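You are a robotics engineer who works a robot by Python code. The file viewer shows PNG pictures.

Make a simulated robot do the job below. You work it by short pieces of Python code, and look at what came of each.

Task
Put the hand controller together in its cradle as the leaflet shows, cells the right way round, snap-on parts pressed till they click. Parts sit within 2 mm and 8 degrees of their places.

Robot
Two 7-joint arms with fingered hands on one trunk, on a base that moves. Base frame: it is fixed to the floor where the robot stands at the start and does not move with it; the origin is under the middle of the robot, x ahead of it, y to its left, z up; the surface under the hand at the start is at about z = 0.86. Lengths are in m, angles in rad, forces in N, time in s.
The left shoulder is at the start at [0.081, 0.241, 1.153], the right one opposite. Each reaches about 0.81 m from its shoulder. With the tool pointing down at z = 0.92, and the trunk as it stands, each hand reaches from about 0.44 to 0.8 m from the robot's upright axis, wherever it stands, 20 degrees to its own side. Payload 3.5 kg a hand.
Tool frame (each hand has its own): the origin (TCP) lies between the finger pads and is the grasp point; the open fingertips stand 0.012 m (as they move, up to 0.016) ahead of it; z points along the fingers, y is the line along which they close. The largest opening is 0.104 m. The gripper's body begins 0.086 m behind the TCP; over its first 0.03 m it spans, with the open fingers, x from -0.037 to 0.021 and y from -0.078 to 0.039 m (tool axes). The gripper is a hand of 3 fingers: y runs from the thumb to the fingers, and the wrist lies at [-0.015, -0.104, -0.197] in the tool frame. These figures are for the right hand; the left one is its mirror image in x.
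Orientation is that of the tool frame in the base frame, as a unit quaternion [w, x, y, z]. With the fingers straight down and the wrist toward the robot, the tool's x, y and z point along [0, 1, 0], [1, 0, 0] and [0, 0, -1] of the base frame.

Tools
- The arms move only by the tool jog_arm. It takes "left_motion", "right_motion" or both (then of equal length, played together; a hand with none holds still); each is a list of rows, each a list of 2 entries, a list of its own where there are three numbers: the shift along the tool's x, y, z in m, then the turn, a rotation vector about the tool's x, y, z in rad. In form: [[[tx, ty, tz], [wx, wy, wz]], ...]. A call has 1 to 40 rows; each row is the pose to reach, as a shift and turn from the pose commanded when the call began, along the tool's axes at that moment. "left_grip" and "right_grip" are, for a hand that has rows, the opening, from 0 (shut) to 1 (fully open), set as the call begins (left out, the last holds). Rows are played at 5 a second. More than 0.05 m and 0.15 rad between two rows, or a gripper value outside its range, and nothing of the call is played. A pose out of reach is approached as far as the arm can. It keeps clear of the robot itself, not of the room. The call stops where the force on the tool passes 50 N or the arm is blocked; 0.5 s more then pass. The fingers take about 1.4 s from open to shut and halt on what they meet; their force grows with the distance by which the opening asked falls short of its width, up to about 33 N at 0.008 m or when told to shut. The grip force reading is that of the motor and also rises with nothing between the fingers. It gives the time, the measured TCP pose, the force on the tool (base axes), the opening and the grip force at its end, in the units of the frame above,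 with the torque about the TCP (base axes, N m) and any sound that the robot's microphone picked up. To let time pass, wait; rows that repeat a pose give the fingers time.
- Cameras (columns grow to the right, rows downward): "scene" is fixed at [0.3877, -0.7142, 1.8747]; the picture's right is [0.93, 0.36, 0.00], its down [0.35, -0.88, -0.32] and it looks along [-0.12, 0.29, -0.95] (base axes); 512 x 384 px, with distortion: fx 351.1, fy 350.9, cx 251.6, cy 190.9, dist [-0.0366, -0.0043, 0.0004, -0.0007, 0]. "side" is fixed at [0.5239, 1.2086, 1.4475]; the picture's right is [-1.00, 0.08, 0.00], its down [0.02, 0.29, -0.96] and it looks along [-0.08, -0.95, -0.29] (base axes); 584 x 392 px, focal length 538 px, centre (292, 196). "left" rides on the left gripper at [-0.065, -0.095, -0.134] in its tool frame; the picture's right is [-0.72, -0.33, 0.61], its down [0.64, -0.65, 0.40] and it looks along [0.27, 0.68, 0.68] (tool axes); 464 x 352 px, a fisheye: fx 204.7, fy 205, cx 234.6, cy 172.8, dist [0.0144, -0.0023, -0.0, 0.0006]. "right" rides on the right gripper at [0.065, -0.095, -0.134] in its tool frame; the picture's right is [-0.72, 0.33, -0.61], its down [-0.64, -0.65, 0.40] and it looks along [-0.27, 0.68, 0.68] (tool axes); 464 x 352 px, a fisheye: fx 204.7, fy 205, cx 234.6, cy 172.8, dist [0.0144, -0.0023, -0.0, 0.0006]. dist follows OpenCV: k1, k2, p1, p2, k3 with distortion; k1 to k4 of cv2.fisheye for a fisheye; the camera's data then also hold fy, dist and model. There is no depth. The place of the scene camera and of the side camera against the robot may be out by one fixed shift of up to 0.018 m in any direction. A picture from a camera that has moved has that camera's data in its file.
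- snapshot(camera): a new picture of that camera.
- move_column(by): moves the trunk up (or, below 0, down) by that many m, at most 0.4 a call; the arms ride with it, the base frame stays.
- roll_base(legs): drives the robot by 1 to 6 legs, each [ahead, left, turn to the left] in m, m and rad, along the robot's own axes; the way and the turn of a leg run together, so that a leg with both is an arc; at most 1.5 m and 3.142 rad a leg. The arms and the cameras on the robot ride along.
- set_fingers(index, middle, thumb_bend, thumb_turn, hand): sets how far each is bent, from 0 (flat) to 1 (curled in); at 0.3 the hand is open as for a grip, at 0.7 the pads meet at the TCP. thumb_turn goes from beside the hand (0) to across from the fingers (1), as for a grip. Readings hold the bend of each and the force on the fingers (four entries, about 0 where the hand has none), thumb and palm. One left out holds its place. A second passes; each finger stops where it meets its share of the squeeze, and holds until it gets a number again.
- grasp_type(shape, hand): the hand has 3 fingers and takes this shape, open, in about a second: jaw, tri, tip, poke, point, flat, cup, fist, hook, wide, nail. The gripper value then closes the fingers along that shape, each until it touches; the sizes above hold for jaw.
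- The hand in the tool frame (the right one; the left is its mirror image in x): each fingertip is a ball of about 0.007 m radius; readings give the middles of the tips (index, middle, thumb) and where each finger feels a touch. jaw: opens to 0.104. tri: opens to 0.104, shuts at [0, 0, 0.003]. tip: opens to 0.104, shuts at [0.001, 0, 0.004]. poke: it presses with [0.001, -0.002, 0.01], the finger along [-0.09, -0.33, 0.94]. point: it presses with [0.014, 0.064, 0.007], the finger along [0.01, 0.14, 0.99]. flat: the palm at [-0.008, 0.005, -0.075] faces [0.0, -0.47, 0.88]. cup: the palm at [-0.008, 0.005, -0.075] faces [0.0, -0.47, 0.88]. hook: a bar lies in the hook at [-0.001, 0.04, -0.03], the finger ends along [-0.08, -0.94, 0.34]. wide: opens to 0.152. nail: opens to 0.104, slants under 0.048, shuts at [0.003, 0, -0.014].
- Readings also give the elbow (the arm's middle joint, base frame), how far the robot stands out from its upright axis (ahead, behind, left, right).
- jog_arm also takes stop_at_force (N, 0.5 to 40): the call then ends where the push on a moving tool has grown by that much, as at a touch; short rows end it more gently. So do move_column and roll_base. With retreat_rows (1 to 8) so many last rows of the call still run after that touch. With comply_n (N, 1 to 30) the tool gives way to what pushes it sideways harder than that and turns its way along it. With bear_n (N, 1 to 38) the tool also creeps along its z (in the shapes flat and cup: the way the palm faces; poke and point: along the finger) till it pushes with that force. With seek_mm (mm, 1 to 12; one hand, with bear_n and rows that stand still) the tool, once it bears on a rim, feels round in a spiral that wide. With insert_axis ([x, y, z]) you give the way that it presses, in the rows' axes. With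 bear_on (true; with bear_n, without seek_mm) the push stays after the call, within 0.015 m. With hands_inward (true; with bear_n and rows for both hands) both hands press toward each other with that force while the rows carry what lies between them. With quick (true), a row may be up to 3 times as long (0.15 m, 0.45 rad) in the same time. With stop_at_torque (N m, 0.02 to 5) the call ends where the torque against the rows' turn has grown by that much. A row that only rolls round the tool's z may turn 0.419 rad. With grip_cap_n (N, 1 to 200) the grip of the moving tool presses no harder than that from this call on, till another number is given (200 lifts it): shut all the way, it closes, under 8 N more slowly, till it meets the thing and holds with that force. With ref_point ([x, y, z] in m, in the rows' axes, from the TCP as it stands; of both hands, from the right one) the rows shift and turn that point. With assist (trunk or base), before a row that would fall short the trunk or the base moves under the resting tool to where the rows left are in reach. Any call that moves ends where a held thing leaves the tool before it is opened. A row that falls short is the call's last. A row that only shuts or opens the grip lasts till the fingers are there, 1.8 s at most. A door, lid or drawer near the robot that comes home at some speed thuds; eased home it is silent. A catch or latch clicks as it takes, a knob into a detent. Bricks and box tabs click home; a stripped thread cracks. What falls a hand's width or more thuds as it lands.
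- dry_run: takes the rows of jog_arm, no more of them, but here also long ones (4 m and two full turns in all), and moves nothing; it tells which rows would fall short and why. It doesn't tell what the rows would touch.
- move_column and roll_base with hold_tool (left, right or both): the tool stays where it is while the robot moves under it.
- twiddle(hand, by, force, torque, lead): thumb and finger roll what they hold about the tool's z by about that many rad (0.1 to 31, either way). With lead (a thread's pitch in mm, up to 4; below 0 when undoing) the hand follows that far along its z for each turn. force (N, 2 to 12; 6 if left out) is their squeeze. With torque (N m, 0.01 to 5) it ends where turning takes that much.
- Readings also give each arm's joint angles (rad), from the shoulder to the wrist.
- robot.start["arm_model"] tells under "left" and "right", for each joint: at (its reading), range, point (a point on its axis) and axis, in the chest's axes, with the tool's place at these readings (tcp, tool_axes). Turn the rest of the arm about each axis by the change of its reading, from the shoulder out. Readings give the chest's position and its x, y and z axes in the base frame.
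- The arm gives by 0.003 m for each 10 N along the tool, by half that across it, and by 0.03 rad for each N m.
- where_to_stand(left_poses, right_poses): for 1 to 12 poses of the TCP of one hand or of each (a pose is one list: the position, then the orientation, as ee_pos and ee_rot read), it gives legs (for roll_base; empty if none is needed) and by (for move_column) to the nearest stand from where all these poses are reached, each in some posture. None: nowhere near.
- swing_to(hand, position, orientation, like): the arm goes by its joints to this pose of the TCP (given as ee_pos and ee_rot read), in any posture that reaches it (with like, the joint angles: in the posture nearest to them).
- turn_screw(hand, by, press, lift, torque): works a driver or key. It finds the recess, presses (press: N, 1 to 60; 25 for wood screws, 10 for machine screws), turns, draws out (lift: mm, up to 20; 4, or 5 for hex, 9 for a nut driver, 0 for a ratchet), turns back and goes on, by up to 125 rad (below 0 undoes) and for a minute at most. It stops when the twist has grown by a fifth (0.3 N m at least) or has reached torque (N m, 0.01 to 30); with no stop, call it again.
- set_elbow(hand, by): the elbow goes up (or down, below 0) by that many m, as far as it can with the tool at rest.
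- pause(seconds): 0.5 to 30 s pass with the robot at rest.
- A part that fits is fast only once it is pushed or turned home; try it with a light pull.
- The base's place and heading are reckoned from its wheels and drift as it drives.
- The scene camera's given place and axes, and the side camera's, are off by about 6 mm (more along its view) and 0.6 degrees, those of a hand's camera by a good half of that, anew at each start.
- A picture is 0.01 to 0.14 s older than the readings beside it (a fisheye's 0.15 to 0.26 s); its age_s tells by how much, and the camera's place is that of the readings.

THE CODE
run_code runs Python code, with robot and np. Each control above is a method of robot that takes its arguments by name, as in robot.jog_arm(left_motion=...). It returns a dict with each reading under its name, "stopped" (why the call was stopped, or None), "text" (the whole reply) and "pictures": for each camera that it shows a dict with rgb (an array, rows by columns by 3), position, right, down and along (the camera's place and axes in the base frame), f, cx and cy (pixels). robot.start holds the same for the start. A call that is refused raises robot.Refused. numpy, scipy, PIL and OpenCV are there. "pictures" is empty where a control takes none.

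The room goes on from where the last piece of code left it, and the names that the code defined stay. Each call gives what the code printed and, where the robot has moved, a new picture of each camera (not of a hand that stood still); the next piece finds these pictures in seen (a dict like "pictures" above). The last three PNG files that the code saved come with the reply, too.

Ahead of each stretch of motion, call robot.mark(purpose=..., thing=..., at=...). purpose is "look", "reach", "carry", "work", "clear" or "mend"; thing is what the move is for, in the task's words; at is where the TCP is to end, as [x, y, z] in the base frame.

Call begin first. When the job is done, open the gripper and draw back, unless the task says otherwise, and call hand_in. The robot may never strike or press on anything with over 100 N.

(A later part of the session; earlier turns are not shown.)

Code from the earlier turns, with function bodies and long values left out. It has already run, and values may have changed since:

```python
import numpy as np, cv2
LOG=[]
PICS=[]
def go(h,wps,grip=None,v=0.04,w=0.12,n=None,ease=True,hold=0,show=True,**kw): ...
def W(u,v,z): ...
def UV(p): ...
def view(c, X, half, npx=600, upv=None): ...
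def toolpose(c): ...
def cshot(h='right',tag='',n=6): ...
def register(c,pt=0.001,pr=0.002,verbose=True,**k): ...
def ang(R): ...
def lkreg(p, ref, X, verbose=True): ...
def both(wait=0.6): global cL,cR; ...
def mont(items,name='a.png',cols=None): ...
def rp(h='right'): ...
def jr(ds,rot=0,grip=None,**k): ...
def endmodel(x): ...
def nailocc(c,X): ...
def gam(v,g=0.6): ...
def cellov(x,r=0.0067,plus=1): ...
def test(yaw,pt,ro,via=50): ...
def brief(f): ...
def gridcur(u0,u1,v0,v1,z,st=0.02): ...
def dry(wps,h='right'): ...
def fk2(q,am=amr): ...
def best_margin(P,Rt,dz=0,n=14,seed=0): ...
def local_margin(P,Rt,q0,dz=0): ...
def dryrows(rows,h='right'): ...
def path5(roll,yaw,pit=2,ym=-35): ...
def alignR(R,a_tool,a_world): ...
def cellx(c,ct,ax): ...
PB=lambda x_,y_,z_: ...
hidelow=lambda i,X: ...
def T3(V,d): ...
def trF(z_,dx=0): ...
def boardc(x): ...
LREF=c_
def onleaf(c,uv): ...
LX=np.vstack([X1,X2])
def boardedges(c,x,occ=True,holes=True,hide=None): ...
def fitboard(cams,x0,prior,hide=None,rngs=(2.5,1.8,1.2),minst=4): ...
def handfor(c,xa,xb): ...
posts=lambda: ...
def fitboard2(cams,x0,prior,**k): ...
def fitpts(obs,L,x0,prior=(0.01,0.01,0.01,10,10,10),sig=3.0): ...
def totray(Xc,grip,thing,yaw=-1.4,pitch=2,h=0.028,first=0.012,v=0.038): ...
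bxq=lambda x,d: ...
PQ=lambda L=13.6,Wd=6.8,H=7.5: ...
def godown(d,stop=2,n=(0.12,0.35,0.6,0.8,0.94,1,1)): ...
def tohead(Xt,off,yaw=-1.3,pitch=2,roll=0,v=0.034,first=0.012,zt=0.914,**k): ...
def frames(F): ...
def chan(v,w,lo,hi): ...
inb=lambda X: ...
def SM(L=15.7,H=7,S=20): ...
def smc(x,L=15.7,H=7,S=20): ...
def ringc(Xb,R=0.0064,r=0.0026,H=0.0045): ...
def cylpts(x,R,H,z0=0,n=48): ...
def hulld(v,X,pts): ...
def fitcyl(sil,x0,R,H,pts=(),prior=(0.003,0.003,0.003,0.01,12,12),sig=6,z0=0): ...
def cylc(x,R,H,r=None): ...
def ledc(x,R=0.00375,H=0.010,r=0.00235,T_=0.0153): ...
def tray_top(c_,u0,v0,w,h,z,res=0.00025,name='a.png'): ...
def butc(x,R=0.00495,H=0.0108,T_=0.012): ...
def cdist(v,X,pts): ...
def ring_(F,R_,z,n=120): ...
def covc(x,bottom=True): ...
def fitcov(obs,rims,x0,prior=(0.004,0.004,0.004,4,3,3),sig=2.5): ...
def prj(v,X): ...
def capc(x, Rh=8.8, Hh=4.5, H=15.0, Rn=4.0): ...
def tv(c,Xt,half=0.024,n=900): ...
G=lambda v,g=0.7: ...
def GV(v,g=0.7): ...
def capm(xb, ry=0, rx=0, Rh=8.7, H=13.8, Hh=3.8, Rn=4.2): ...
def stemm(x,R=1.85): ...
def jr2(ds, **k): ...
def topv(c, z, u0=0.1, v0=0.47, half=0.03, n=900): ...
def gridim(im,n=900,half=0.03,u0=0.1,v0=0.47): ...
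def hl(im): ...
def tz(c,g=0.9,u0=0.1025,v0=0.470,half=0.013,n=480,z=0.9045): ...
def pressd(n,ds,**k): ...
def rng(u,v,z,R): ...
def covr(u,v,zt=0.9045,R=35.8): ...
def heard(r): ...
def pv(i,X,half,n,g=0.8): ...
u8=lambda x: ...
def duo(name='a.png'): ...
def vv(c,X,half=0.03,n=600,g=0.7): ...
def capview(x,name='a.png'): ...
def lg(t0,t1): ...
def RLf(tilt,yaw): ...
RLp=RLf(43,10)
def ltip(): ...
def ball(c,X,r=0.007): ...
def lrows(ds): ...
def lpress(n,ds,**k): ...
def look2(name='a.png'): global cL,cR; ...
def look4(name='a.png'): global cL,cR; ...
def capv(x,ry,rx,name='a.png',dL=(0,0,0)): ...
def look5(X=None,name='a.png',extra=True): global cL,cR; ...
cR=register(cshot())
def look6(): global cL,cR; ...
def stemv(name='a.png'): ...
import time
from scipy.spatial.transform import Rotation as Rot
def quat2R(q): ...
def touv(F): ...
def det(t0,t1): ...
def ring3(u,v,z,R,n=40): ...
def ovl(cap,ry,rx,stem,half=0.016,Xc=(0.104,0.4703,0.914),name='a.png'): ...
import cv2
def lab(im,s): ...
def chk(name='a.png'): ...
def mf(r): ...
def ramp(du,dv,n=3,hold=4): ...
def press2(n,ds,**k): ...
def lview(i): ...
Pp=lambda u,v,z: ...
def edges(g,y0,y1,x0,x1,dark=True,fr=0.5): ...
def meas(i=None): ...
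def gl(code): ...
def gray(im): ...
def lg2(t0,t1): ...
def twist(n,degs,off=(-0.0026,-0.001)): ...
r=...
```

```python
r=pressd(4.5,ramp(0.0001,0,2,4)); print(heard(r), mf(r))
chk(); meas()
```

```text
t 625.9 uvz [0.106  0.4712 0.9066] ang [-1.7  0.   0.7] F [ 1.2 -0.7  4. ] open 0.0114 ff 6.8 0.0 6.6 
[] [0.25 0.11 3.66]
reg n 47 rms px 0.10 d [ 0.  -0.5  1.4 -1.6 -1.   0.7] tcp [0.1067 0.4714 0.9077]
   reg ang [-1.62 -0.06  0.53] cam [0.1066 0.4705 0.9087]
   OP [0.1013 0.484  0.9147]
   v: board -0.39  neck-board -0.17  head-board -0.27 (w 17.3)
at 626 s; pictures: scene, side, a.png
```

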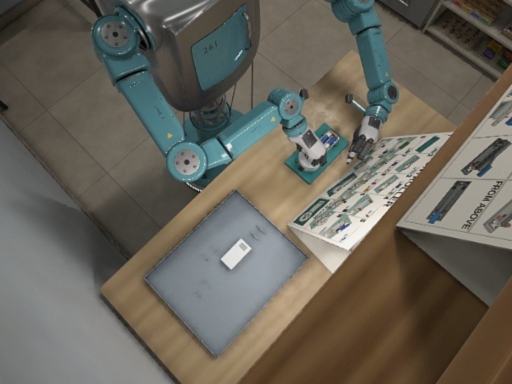

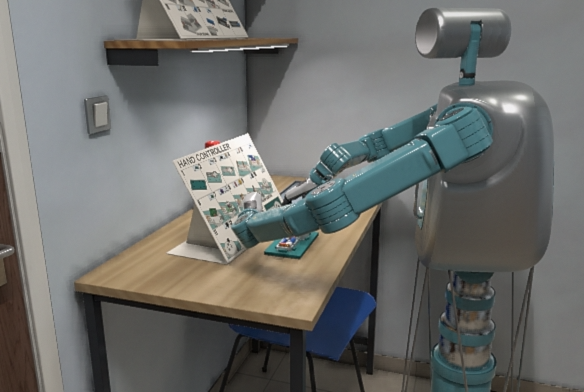

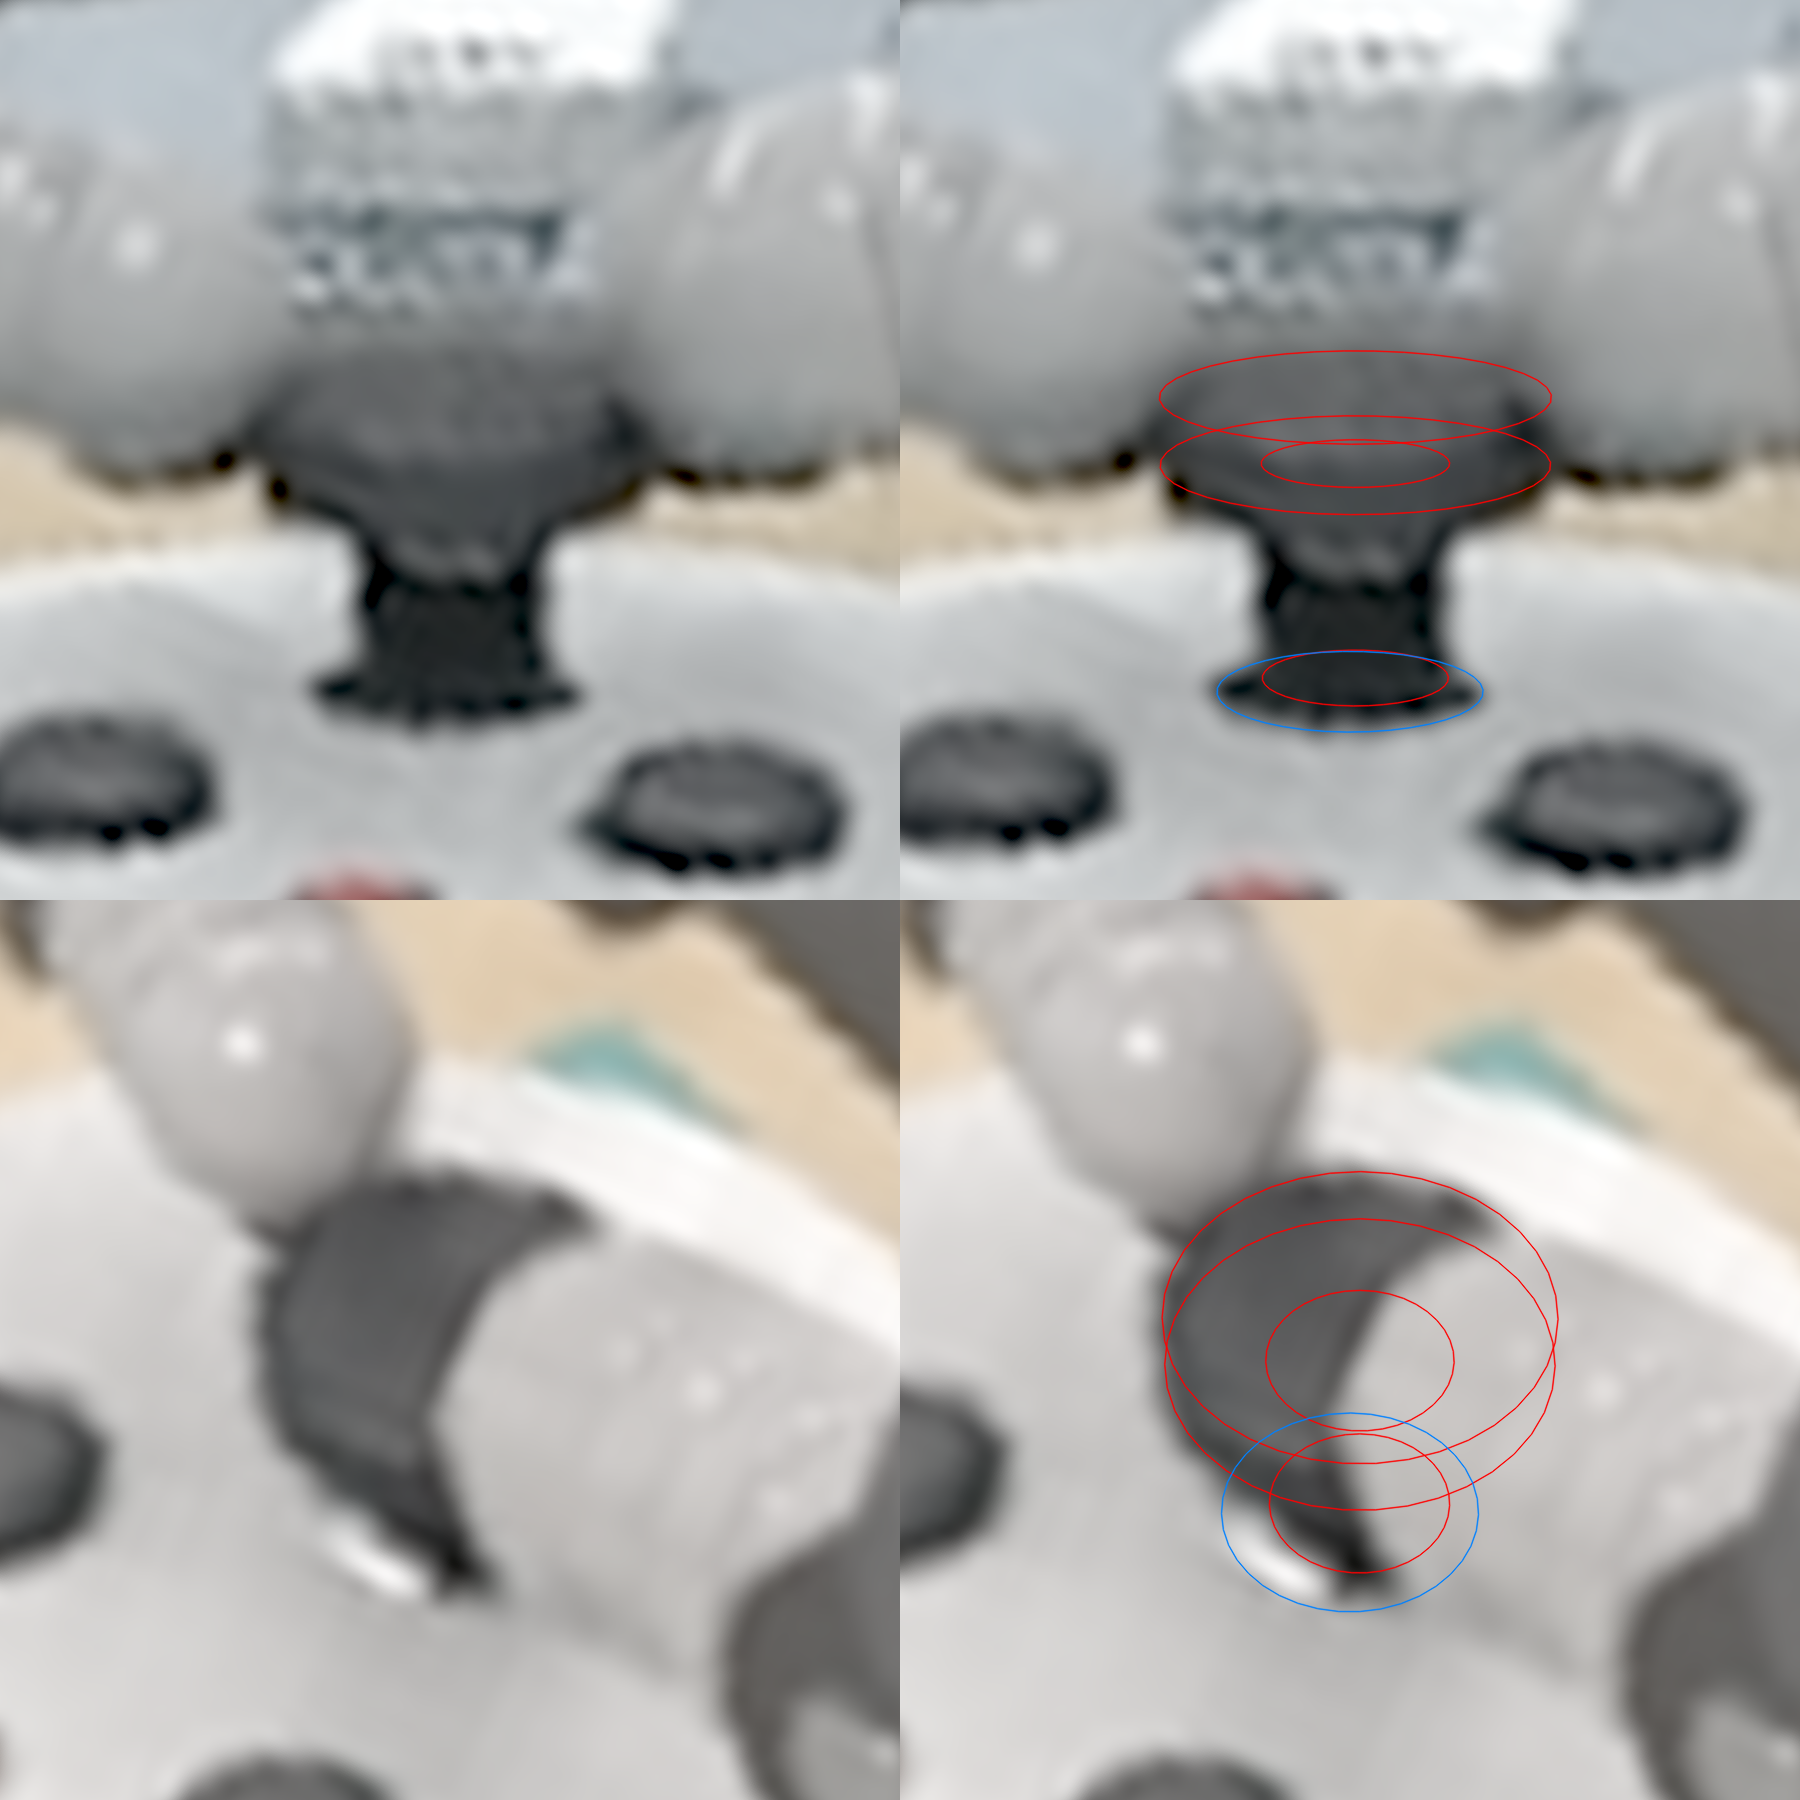

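```python
print([(i,PICS[i]['cam'],PICS[i]['st']['t']) for i in range(372,431) if PICS[i]['cam']=='left'])
ims=[]
for i in [k for k in range(420,len(PICS)) if PICS[k]['cam']=='left' and PICS[k]['st']['t'] in (579.8,587.2,592.6,594.5,613.7,616.9,624.5,625.9,623.0)]:
    cc=lkreg(PICS[i],LREF,LX,False)
    im=lab(vv(cc,W(0.104,0.4703,0.911),0.013,600,0.55),str(PICS[i]['st']['t']))
    for y in range(0,600,23): cv2.line(im,(0,y),(25 if y%115 else 60,y),(0,0,255),1)
    ims.append(im)
print(len(ims)); mont(ims[:9],'a.png',3)
```

```text
[(372, 'left', 524.3), (374, 'left', 525.7), (376, 'left', 528.1), (378, 'left', 530.3), (380, 'left', 532.4), (382, 'left', 534.0), (384, 'left', 536.6), (386, 'left', 538.6), (388, 'left', 541.1), (390, 'left', 542.9), (392, 'left', 544.7), (394, 'left', 546.7), (396, 'left', 548.6), (398, 'left', 550.2), (400, 'left', 552.8), (402, 'left', 555.8), (404, 'left', 557.6), (406, 'left', 559.1), (408, 'left', 560.6), (410, 'left', 562.3), (412, 'left', 564.3), (414, 'left', 566.2), (416, 'left', 568.0), (418, 'left', 569.9), (420, 'left', 572.3), (422, 'left', 574.0), (424, 'left', 576.2), (426, 'left', 579.8), (428, 'left', 582.1), (430, 'left', 582.1)]
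9
at 626 s; pictures: a.png
```

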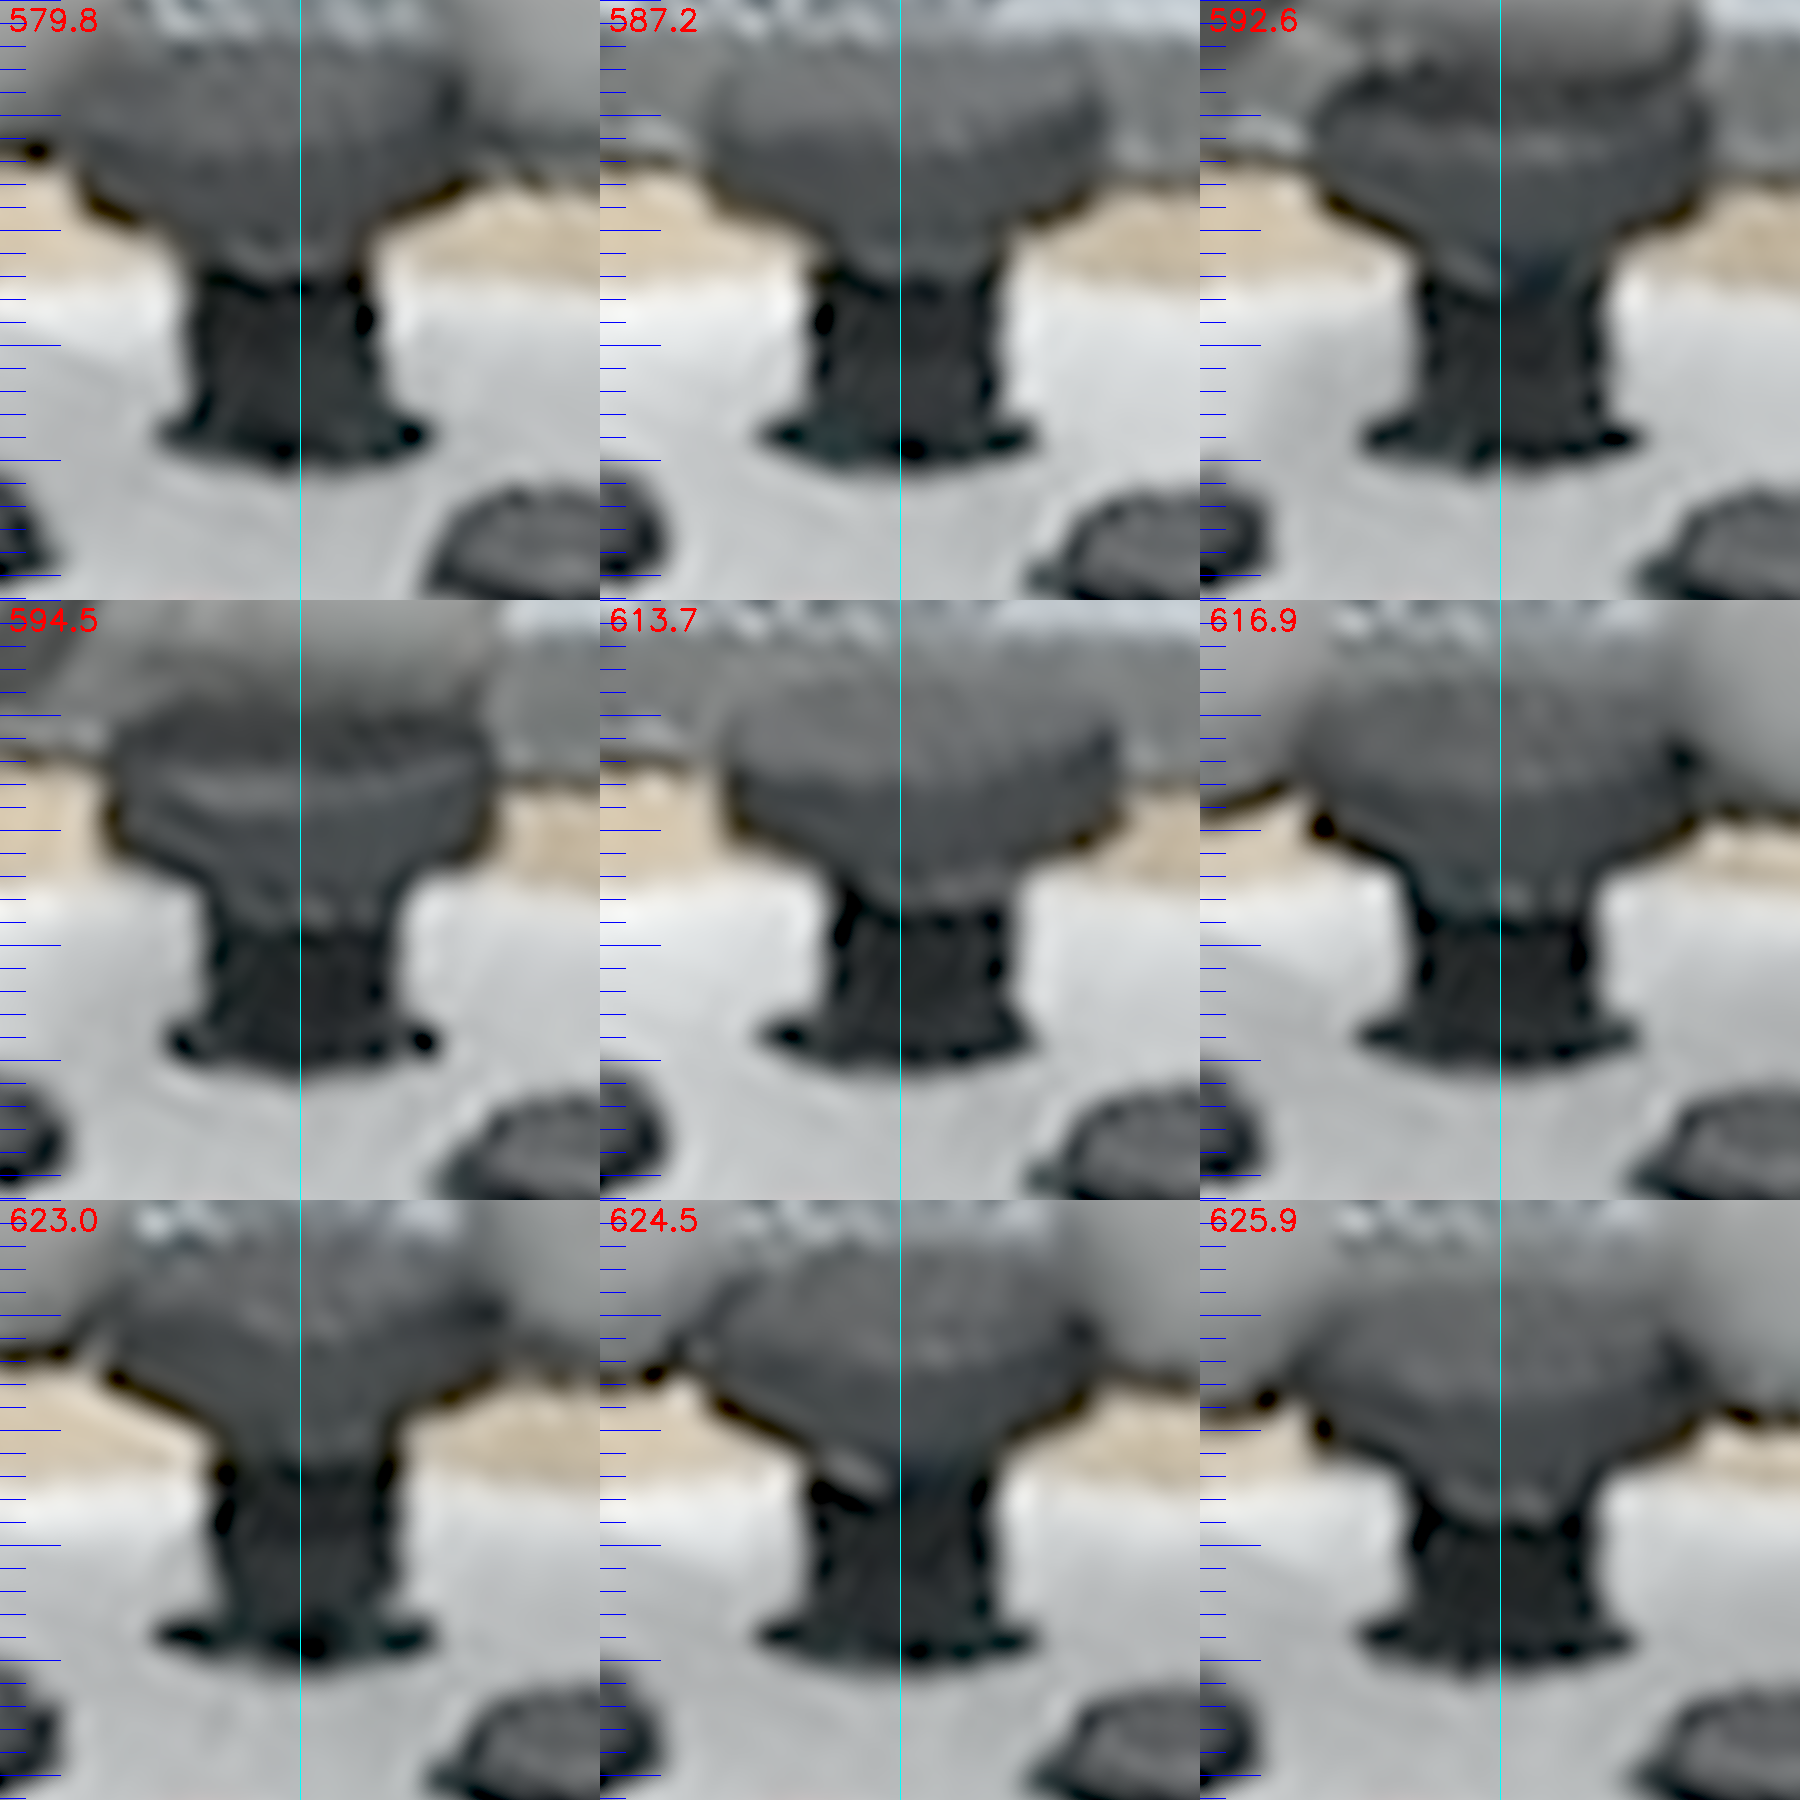

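```python
ims=[]
for i in [384,386,388,390,392,394,396,398,400,402,408,418]:
    im=lab(vv(PICS[i],W(0.1035,0.4735,0.913),0.0135,480,0.6),str(PICS[i]['st']['t']))
    for k,y in enumerate(np.arange(0,480,480/27)): cv2.line(im,(0,int(y)),(480 if k%5==0 else 20,int(y)),(0,0,255),1)
    ims.append(im)
mont(ims,'a.png',4)
```

```text
at 626 s; pictures: a.png
```

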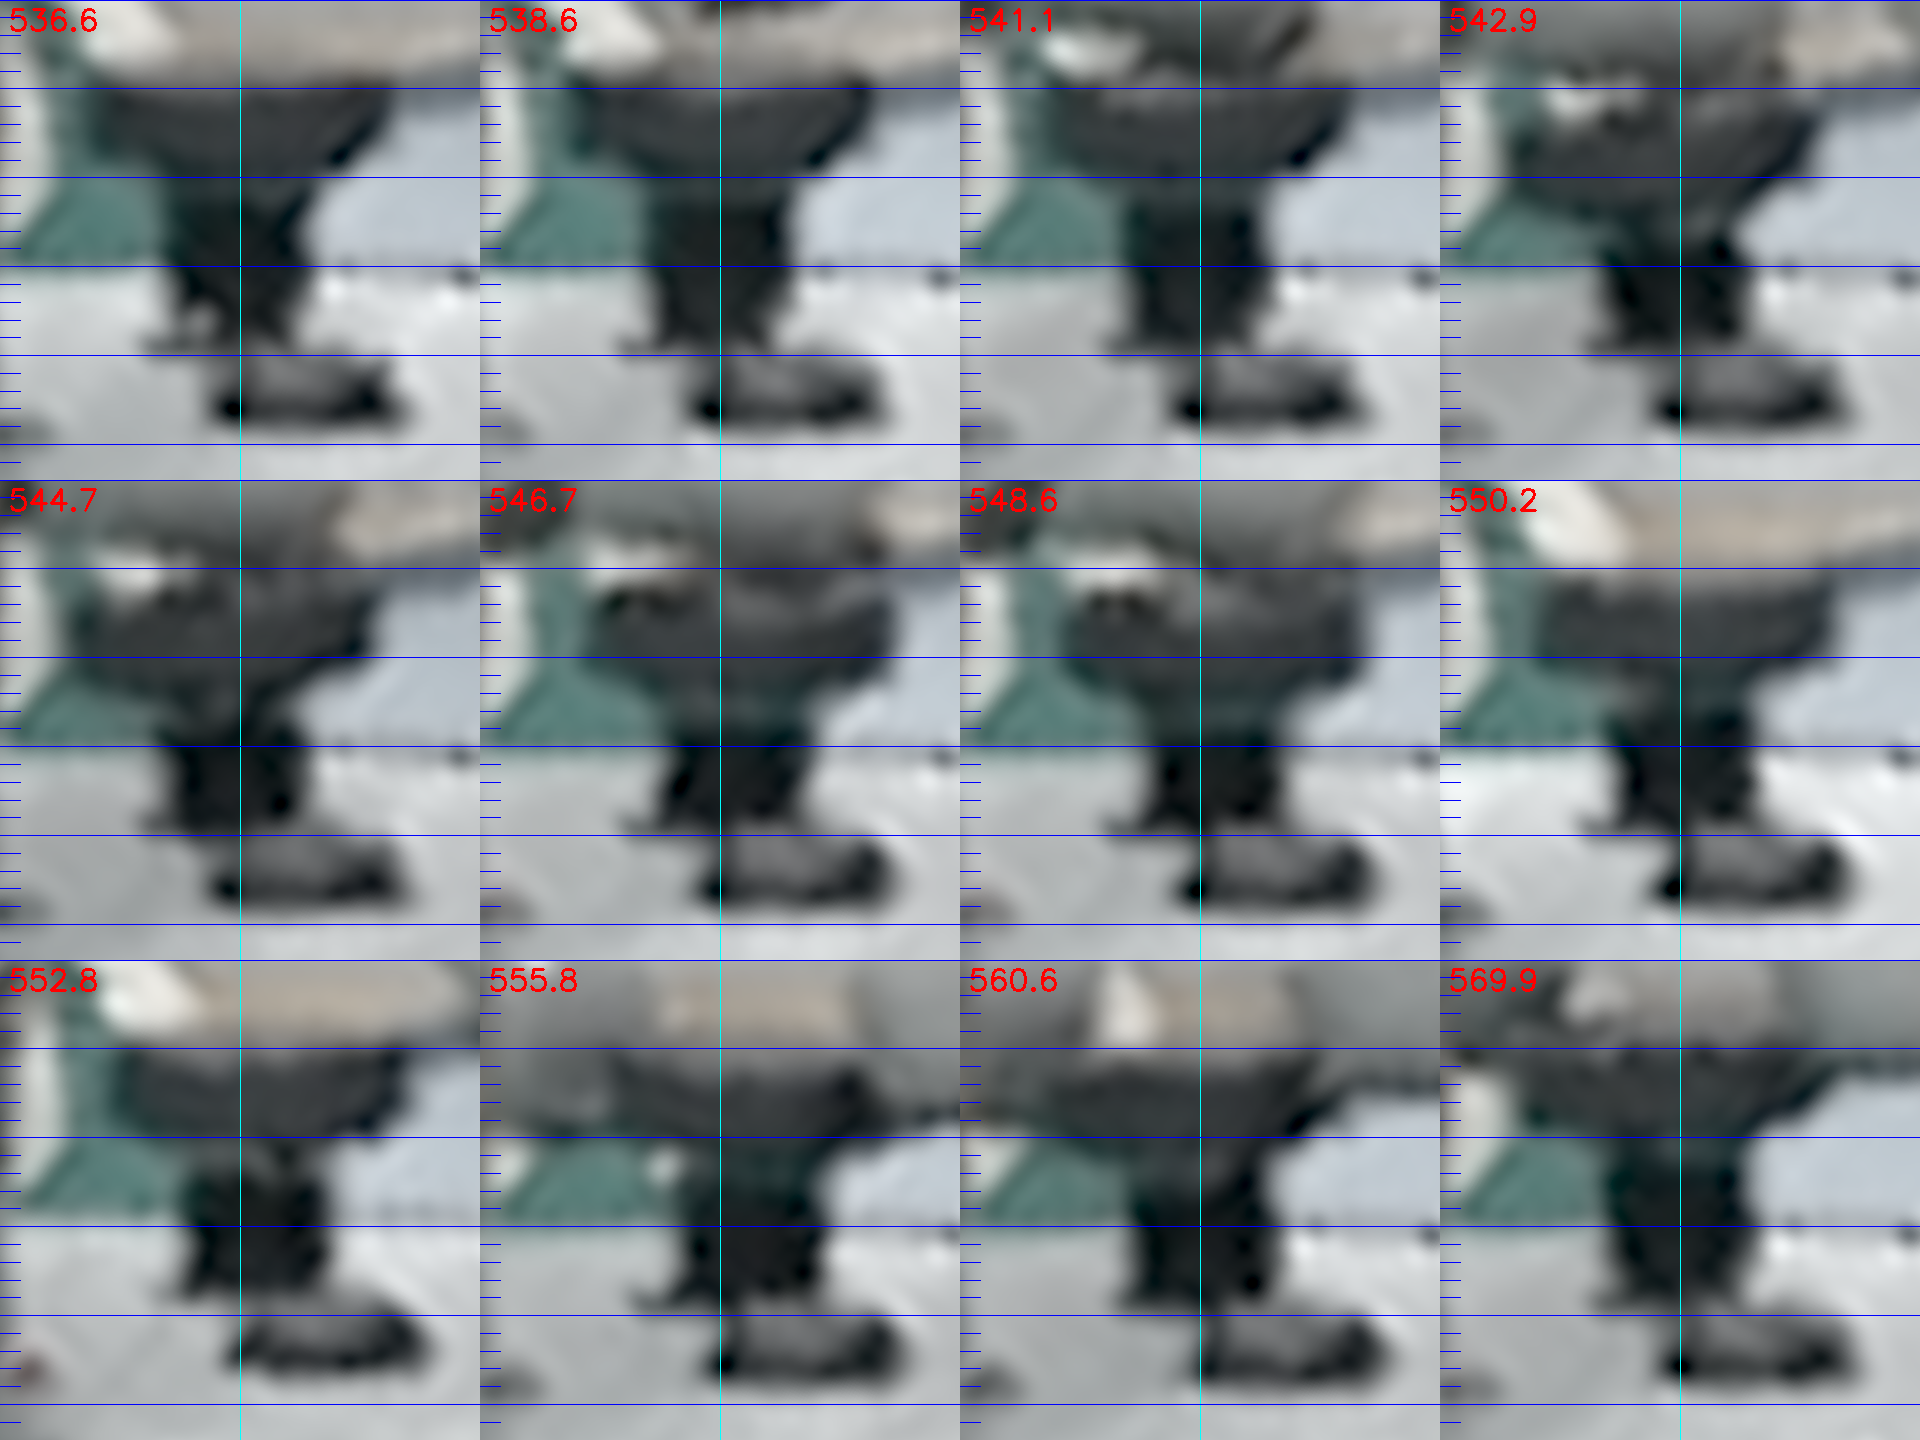

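```python
for r_ in LOG:
    if 'left_ee_pos' in r_ and (505<r_['t']<516 or 576<r_['t']<580): print(r_['t'],np.round(UV(np.array(r_['left_ee_pos'])),4),r_['left_wrist_force'],r_['left_ee_rot'])
print(brief(lpress)); print(brief(lrows)); print(brief(ltip)); print(np.round(Rot.from_matrix(RLp).as_quat()[[3,0,1,2]],3))
wl=[(W(0.040,0.525,0.943),RLf(50,11)),(W(0.052,0.478,0.932),RLp),(W(0.0613,0.471,0.916),RLp)]
print(dry(wl,'left'))
```

```text
506.6 [0.0493 0.5672 0.9421] [-0.5, 0.5, -0.3] [0.434, 0.895, 0.03, -0.104]
508.5 [0.0356 0.4667 0.9343] [0.1, 0.6, -0.4] [0.364, 0.926, -0.099, -0.038]
510.1 [0.0358 0.4669 0.9341] [-0.1, 0.7, 0.7] [0.364, 0.926, -0.099, -0.038]
511.6 [0.0593 0.4709 0.9155] [0.2, 0.4, -0.9] [0.364, 0.926, -0.099, -0.038]
512.5 [0.0619 0.4716 0.9141] [0.4, -0.6, -0.6] [0.364, 0.926, -0.099, -0.038]
514.5 [0.0613 0.4721 0.9084] [-1.7, 2.9, 13.1] [0.369, 0.923, -0.098, -0.039]
576.2 [0.0614 0.4725 0.9088] [-1.1, 2.9, 13.3] [0.37, 0.923, -0.097, -0.038]
577.5 [0.0587 0.4721 0.9192] [0.0, 0.0, -0.2] [0.365, 0.926, -0.095, -0.037]
579.8 [0.0499 0.5666 0.9421] [-0.4, 1.0, -0.5] [0.432, 0.895, 0.029, -0.107]
pose + NULL 'left' (1) unpack_sequence =p, R; note + NULL robot jog_arm () lrows + NULL ds (1) n, R T ez unary_negative @ tolist + NULL|self (0) ('left_motion', 'bear_n', 'ins <CON3> k dict_merge (1) (1) =r; rp + NULL 'left' (1) ; rp + NULL (0) ; heard + NULL r (1) ; print + NULL r 'stopped' [] r 'left_fingertips' [] 0 [] r 'left_finger forces' [] r get + NULL|self 'left_touch' (1) (4) ; r RET;
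pose + NULL 'left' (1) unpack_sequence =p, R; ds get_iter d swap <LIS0> swap get_iter for_iter:to L2 =d, R; T d 0 [] eu * d 1 [] ev * + d 2 [] ez * + @ tolist + NULL|self (0) <LIS0> (0.0, 0.0, 0.0) list_extend <LIS2> list_append jump_backward:to L1 end_for ; swap =d; RET; swap ; swap =d; reraise
pose + NULL 'left' (1) unpack_sequence =p, R; p, R np array + NULL|self <LIS0> (-0.0015, 0.004, 0.0048) list_extend (1) @ + RET;
[ 0.364  0.925 -0.098 -0.039]
(3, 'every row is in reach')
at 626 s; pictures: scene, side
```

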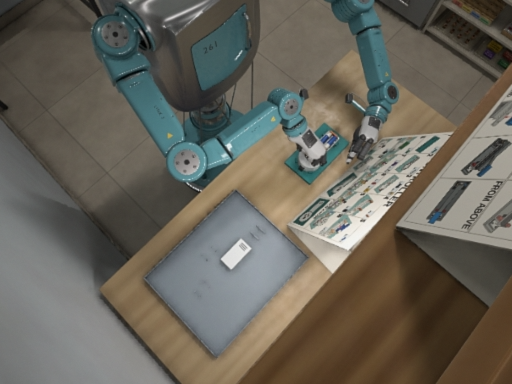

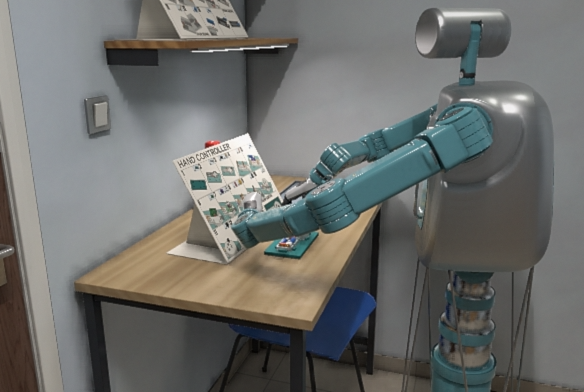

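```python
robot.mark(purpose='mend',thing='round cover',at=[float(a) for a in W(0.0613,0.471,0.910)])
wl=[(W(0.036,0.525,0.943),RLf(50,11)),(W(0.046,0.478,0.934),RLp),(W(0.0605,0.471,0.917),RLp)]
r=go('left',wl,v=0.025,hold=1,show=False); rp('left'); rp(); print(heard(r), UV(ltip()))
```

```text
t 627.8 uvz [0.0595 0.4713 0.9178] ang [-80.   38.5   6.9] F [-1.1 -0.9 -0.4] open 0.0 ff 0.0 0.0 0.1 
t 627.8 uvz [0.1058 0.4712 0.9066] ang [-1.7  0.   0.7] F [ 0.4 -0.1  4.1] open 0.0115 ff 6.9 0.0 6.6 
[] [0.0658 0.4709 0.917 ]
at 628 s; pictures: scene, left, side
```

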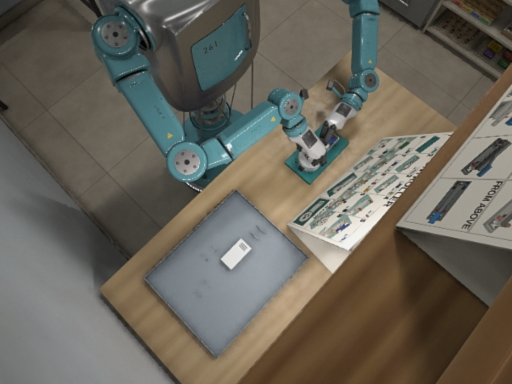

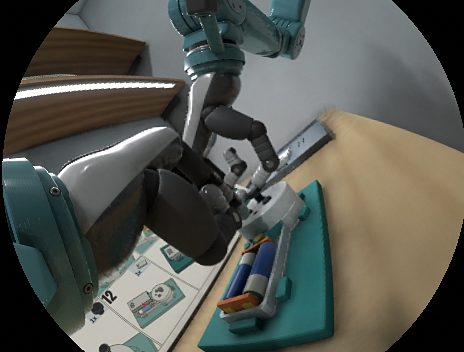

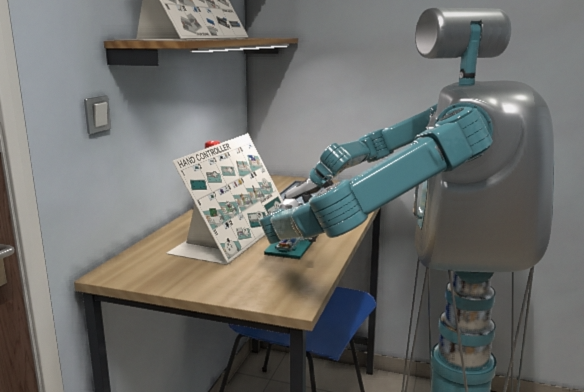

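```python
r=lpress(9,[(0.0012,0,-0.002),(0.002,0,-0.0035)]+[(0.002,0,-0.0035)]*5,bear_on=True); print(heard(r))
robot.mark(purpose='mend',thing='stick module',at=[float(a) for a in W(0.107,0.4713,0.9115)])
r=jr([(0,0.0002,0.0015),(0,0.0004,0.0032),(0,0.0006,0.0048),(0,0.0006,0.006),(0,0.0006,0.0066),(0,0.0006,0.0066),(0,0.0006,0.0066),(0,0.0006,0.0066)]); print(heard(r),mf(r),r['left_wrist_force'])
def old(name='a.png'):
    time.sleep(0.4)
    global cR,cL2
    cR=register(cshot()); cL2=cshot('left'); ims=[]
    for cc in (PICS[400],PICS[404],PICS[412],cL2):
        im=lab(vv(cc,W(0.1035,0.4735,0.913),0.0135,600,0.6),str(cc['st']['t']))
        for k,y in enumerate(np.arange(0,600,600/27)): cv2.line(im,(0,int(y)),(600 if k%5==0 else 20,int(y)),(0,0,255),1)
        ims.append(im)
    v_=view(cR,W(0.104,0.4703,0.916),0.02,600); g_=G(v_,0.55); im=u8(g_['rgb'] if isinstance(g_,dict) else g_).copy()
    for cu in capm([0.1044,0.4701,0.9053])+[ring3(0.104,0.4703,0.9048,6)]:
        P=np.array([prj(v_,X) for X in cu]).reshape(-1,2); cv2.polylines(im,[np.round(P*16).astype(np.int32)],False,(255,0,0),1,cv2.LINE_AA,4)
    mont(ims+[im,vv(cR,W(0.07,0.47,0.9),0.05,600,0.7)],name,3)
old()
```

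```text
t 629.8 uvz [0.0593 0.4705 0.9098] ang [-80.   38.6   7. ] F [-4.5 -1.9  7.4] open 0.0 ff 7.2 0.1 0.0 
t 629.8 uvz [0.1066 0.4703 0.9086] ang [-1.7  0.   0.7] F [1.3 0.1 4.8] open 0.0115 ff 6.9 0.0 6.5 
None [-0.0024, 0.0004, 0.0029] [7.2, 0.1, 0.0, 0.1, 0.0, 0.1] [[-0.0013, -0.0013, 0.0068], None, None]
[]
t 631.4 uvz [0.1061 0.4711 0.9131] ang [-1.7  0.1  0.6] F [ 0.9  0.9 -1.6] open 0.0107 ff 3.1 0.1 3.6 
[] [ 0.31 -0.57 -2.27] [-0.7, 4.9, 9.8]
reg n 56 rms px 0.07 d [ 0.3 -0.3  1.1 -1.3 -0.7  0.1] tcp [0.1064 0.4714 0.9121]
at 631 s; pictures: scene, right, left, side, a.png
```

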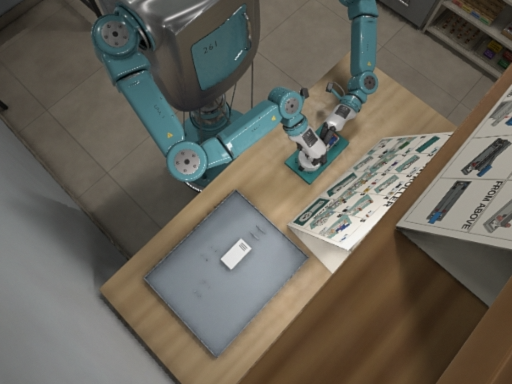

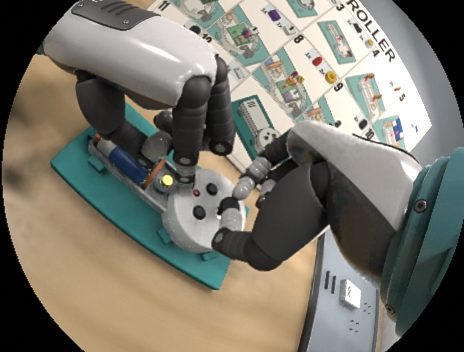

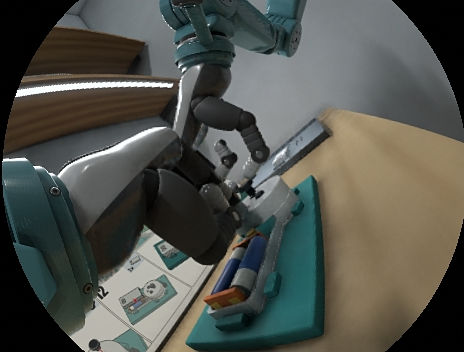

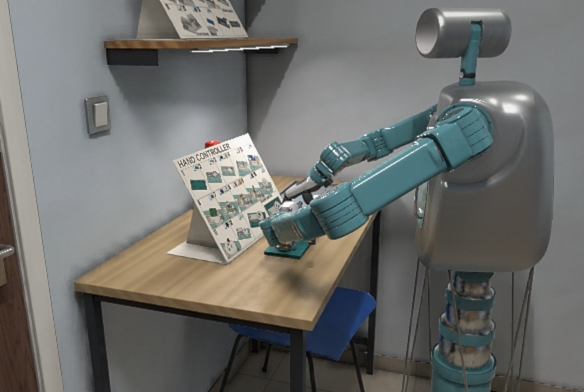

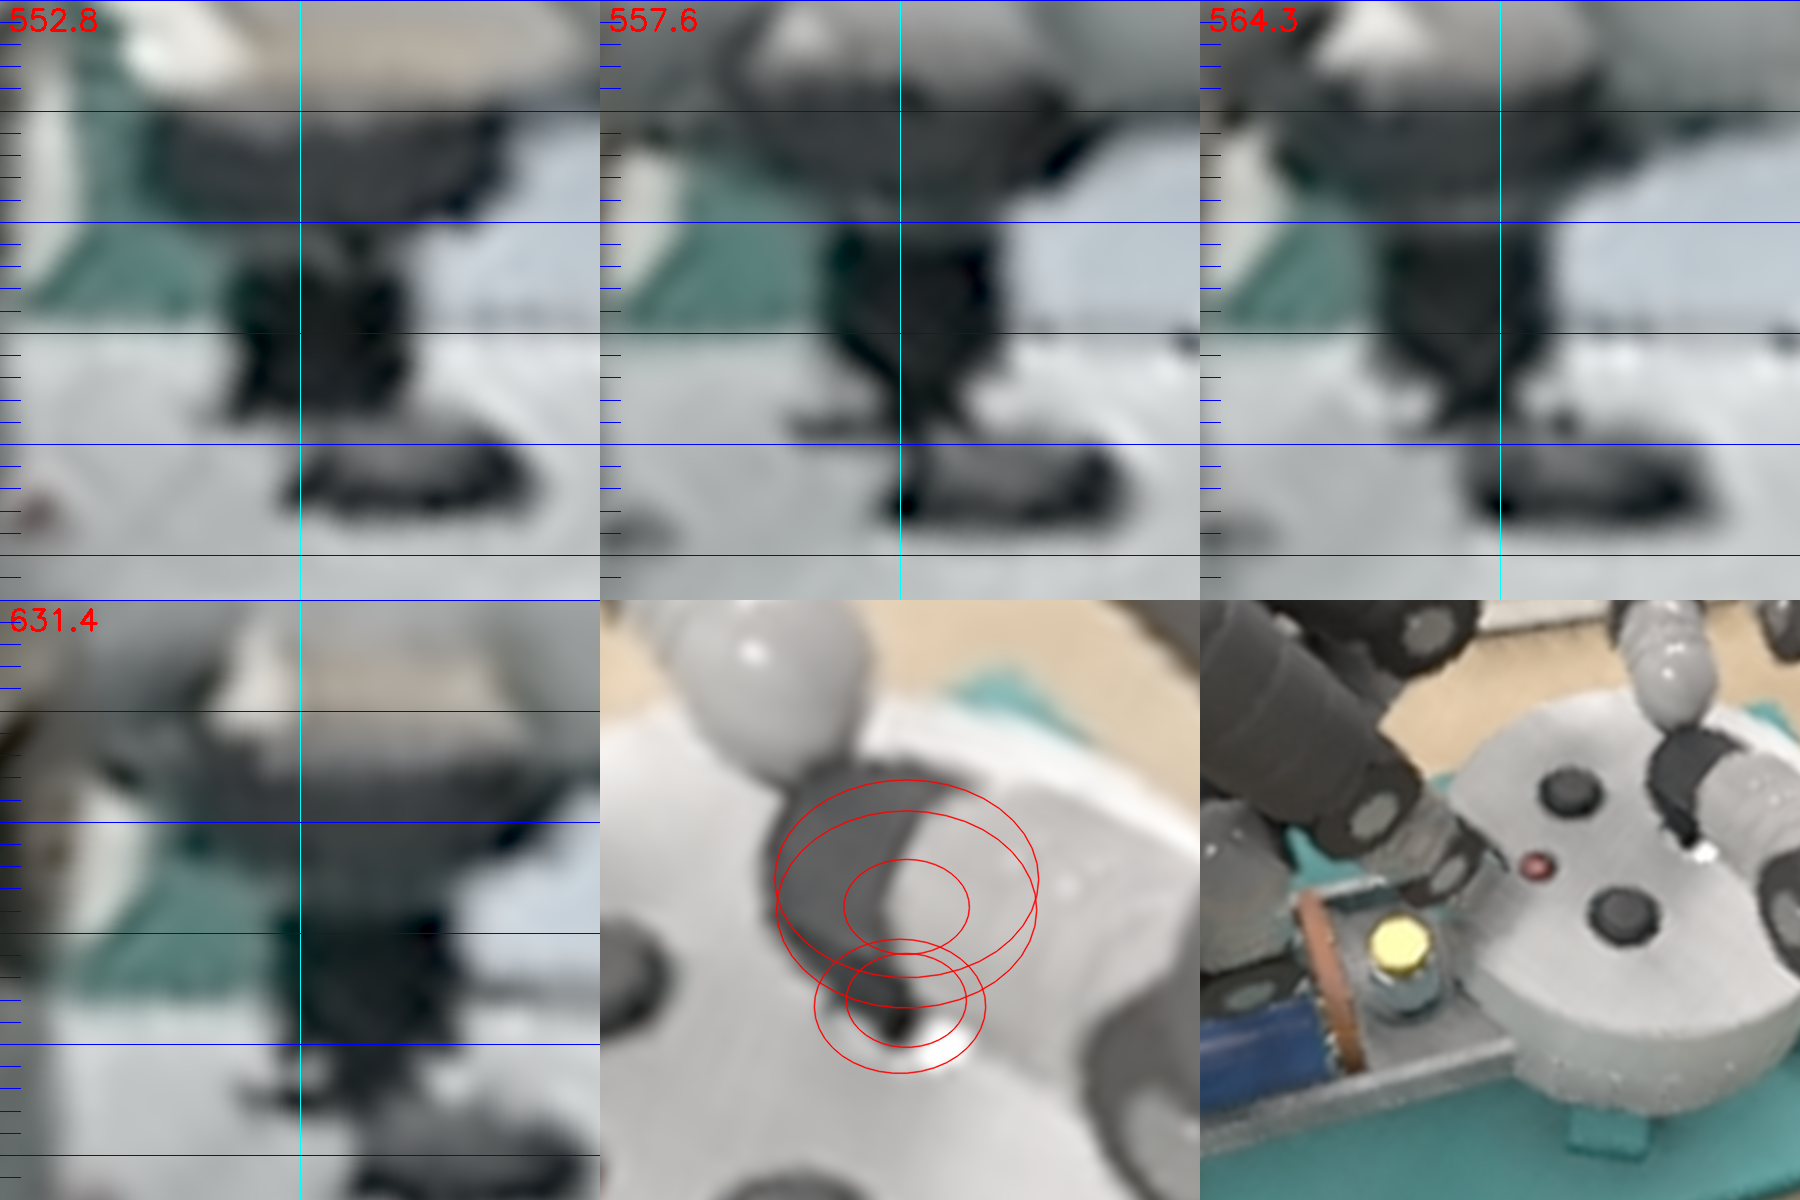

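```python
r=jr([(0.0001,-0.0002,0),(0.0002,-0.0004,0),(0.0002,-0.0004,0.0003),(0.0002,-0.0004,0.0007),(0.0002,-0.0004,0.0007),(0.0002,-0.0004,0.0007),(0.0002,-0.0004,0.0007)],grip=0,grip_cap_n=6.5); print(heard(r),mf(r),r['left_wrist_force'],r['right_touch'])
old()
```

```text
t 632.9 uvz [0.1052 0.47   0.914 ] ang [-1.7  0.1  0.6] F [-0.4  0.5  0. ] open 0.0001 ff 0.1 0.0 0.0 STOP
   | stopped in row 6 (right hand): the held thing left the tool; the commanded pose is now the measured one
Traceback (most recent call last):
  File "code447", line 1, in <module>
    r=jr([(0.0001,-0.0002,0),(0.0002,-0.0004,0),(0.0002,-0.0004,0.0003),(0.0002,-0.0004,0.0007),(0.0002,-0.0004,0.0007),(0.0002,-0.0004,0.0007),(0.0002,-0.0004,0.0007)],grip=0,grip_cap_n=6.5); print(heard(r),mf(r),r['left_wrist_force'],r['right_touch'])
                                                                                                                                                                                                                                            ~^^^^^^^^^^^^^^^
KeyError: 'right_touch'
at 633 s; pictures: scene, right, side
```

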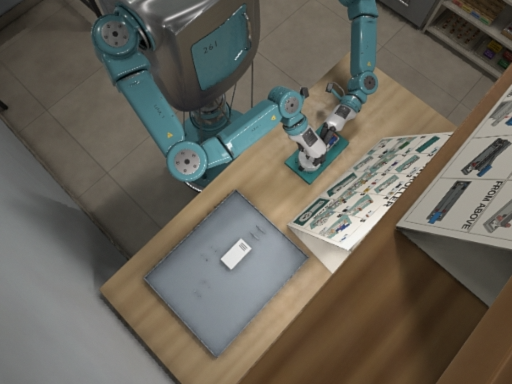

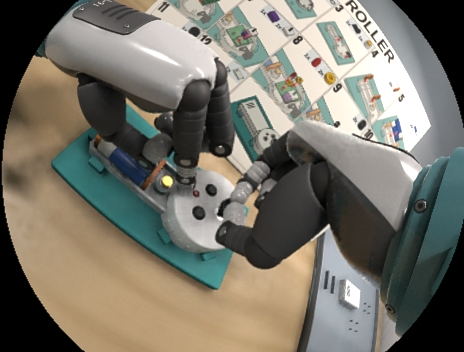

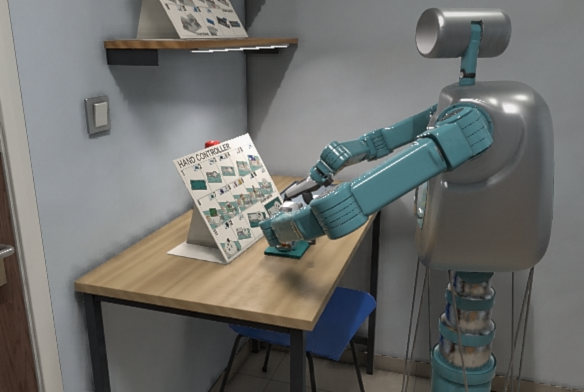

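```python
print(heard(r), r['left_wrist_force'], r['right_fingertips'], r['right_finger forces'])
old(); print(ang(toolpose(cR)[1]))
```

```text
[] [-0.5, 2.8, 8.6] [[0.003, 0.0049, -0.0128], [-0.0083, -0.0027, -0.0473], [0.0025, -0.0094, -0.0145]] [0.1, 0.0, 0.1, 0.0, 0.0, 0.1]
reg n 56 rms px 0.07 d [ 0.2 -0.7  0.6 -1.5  0.1 -1.5] tcp [0.1061 0.4709 0.9138]
[-1.5758 -0.0233  0.5041]
at 633 s; pictures: a.png
```

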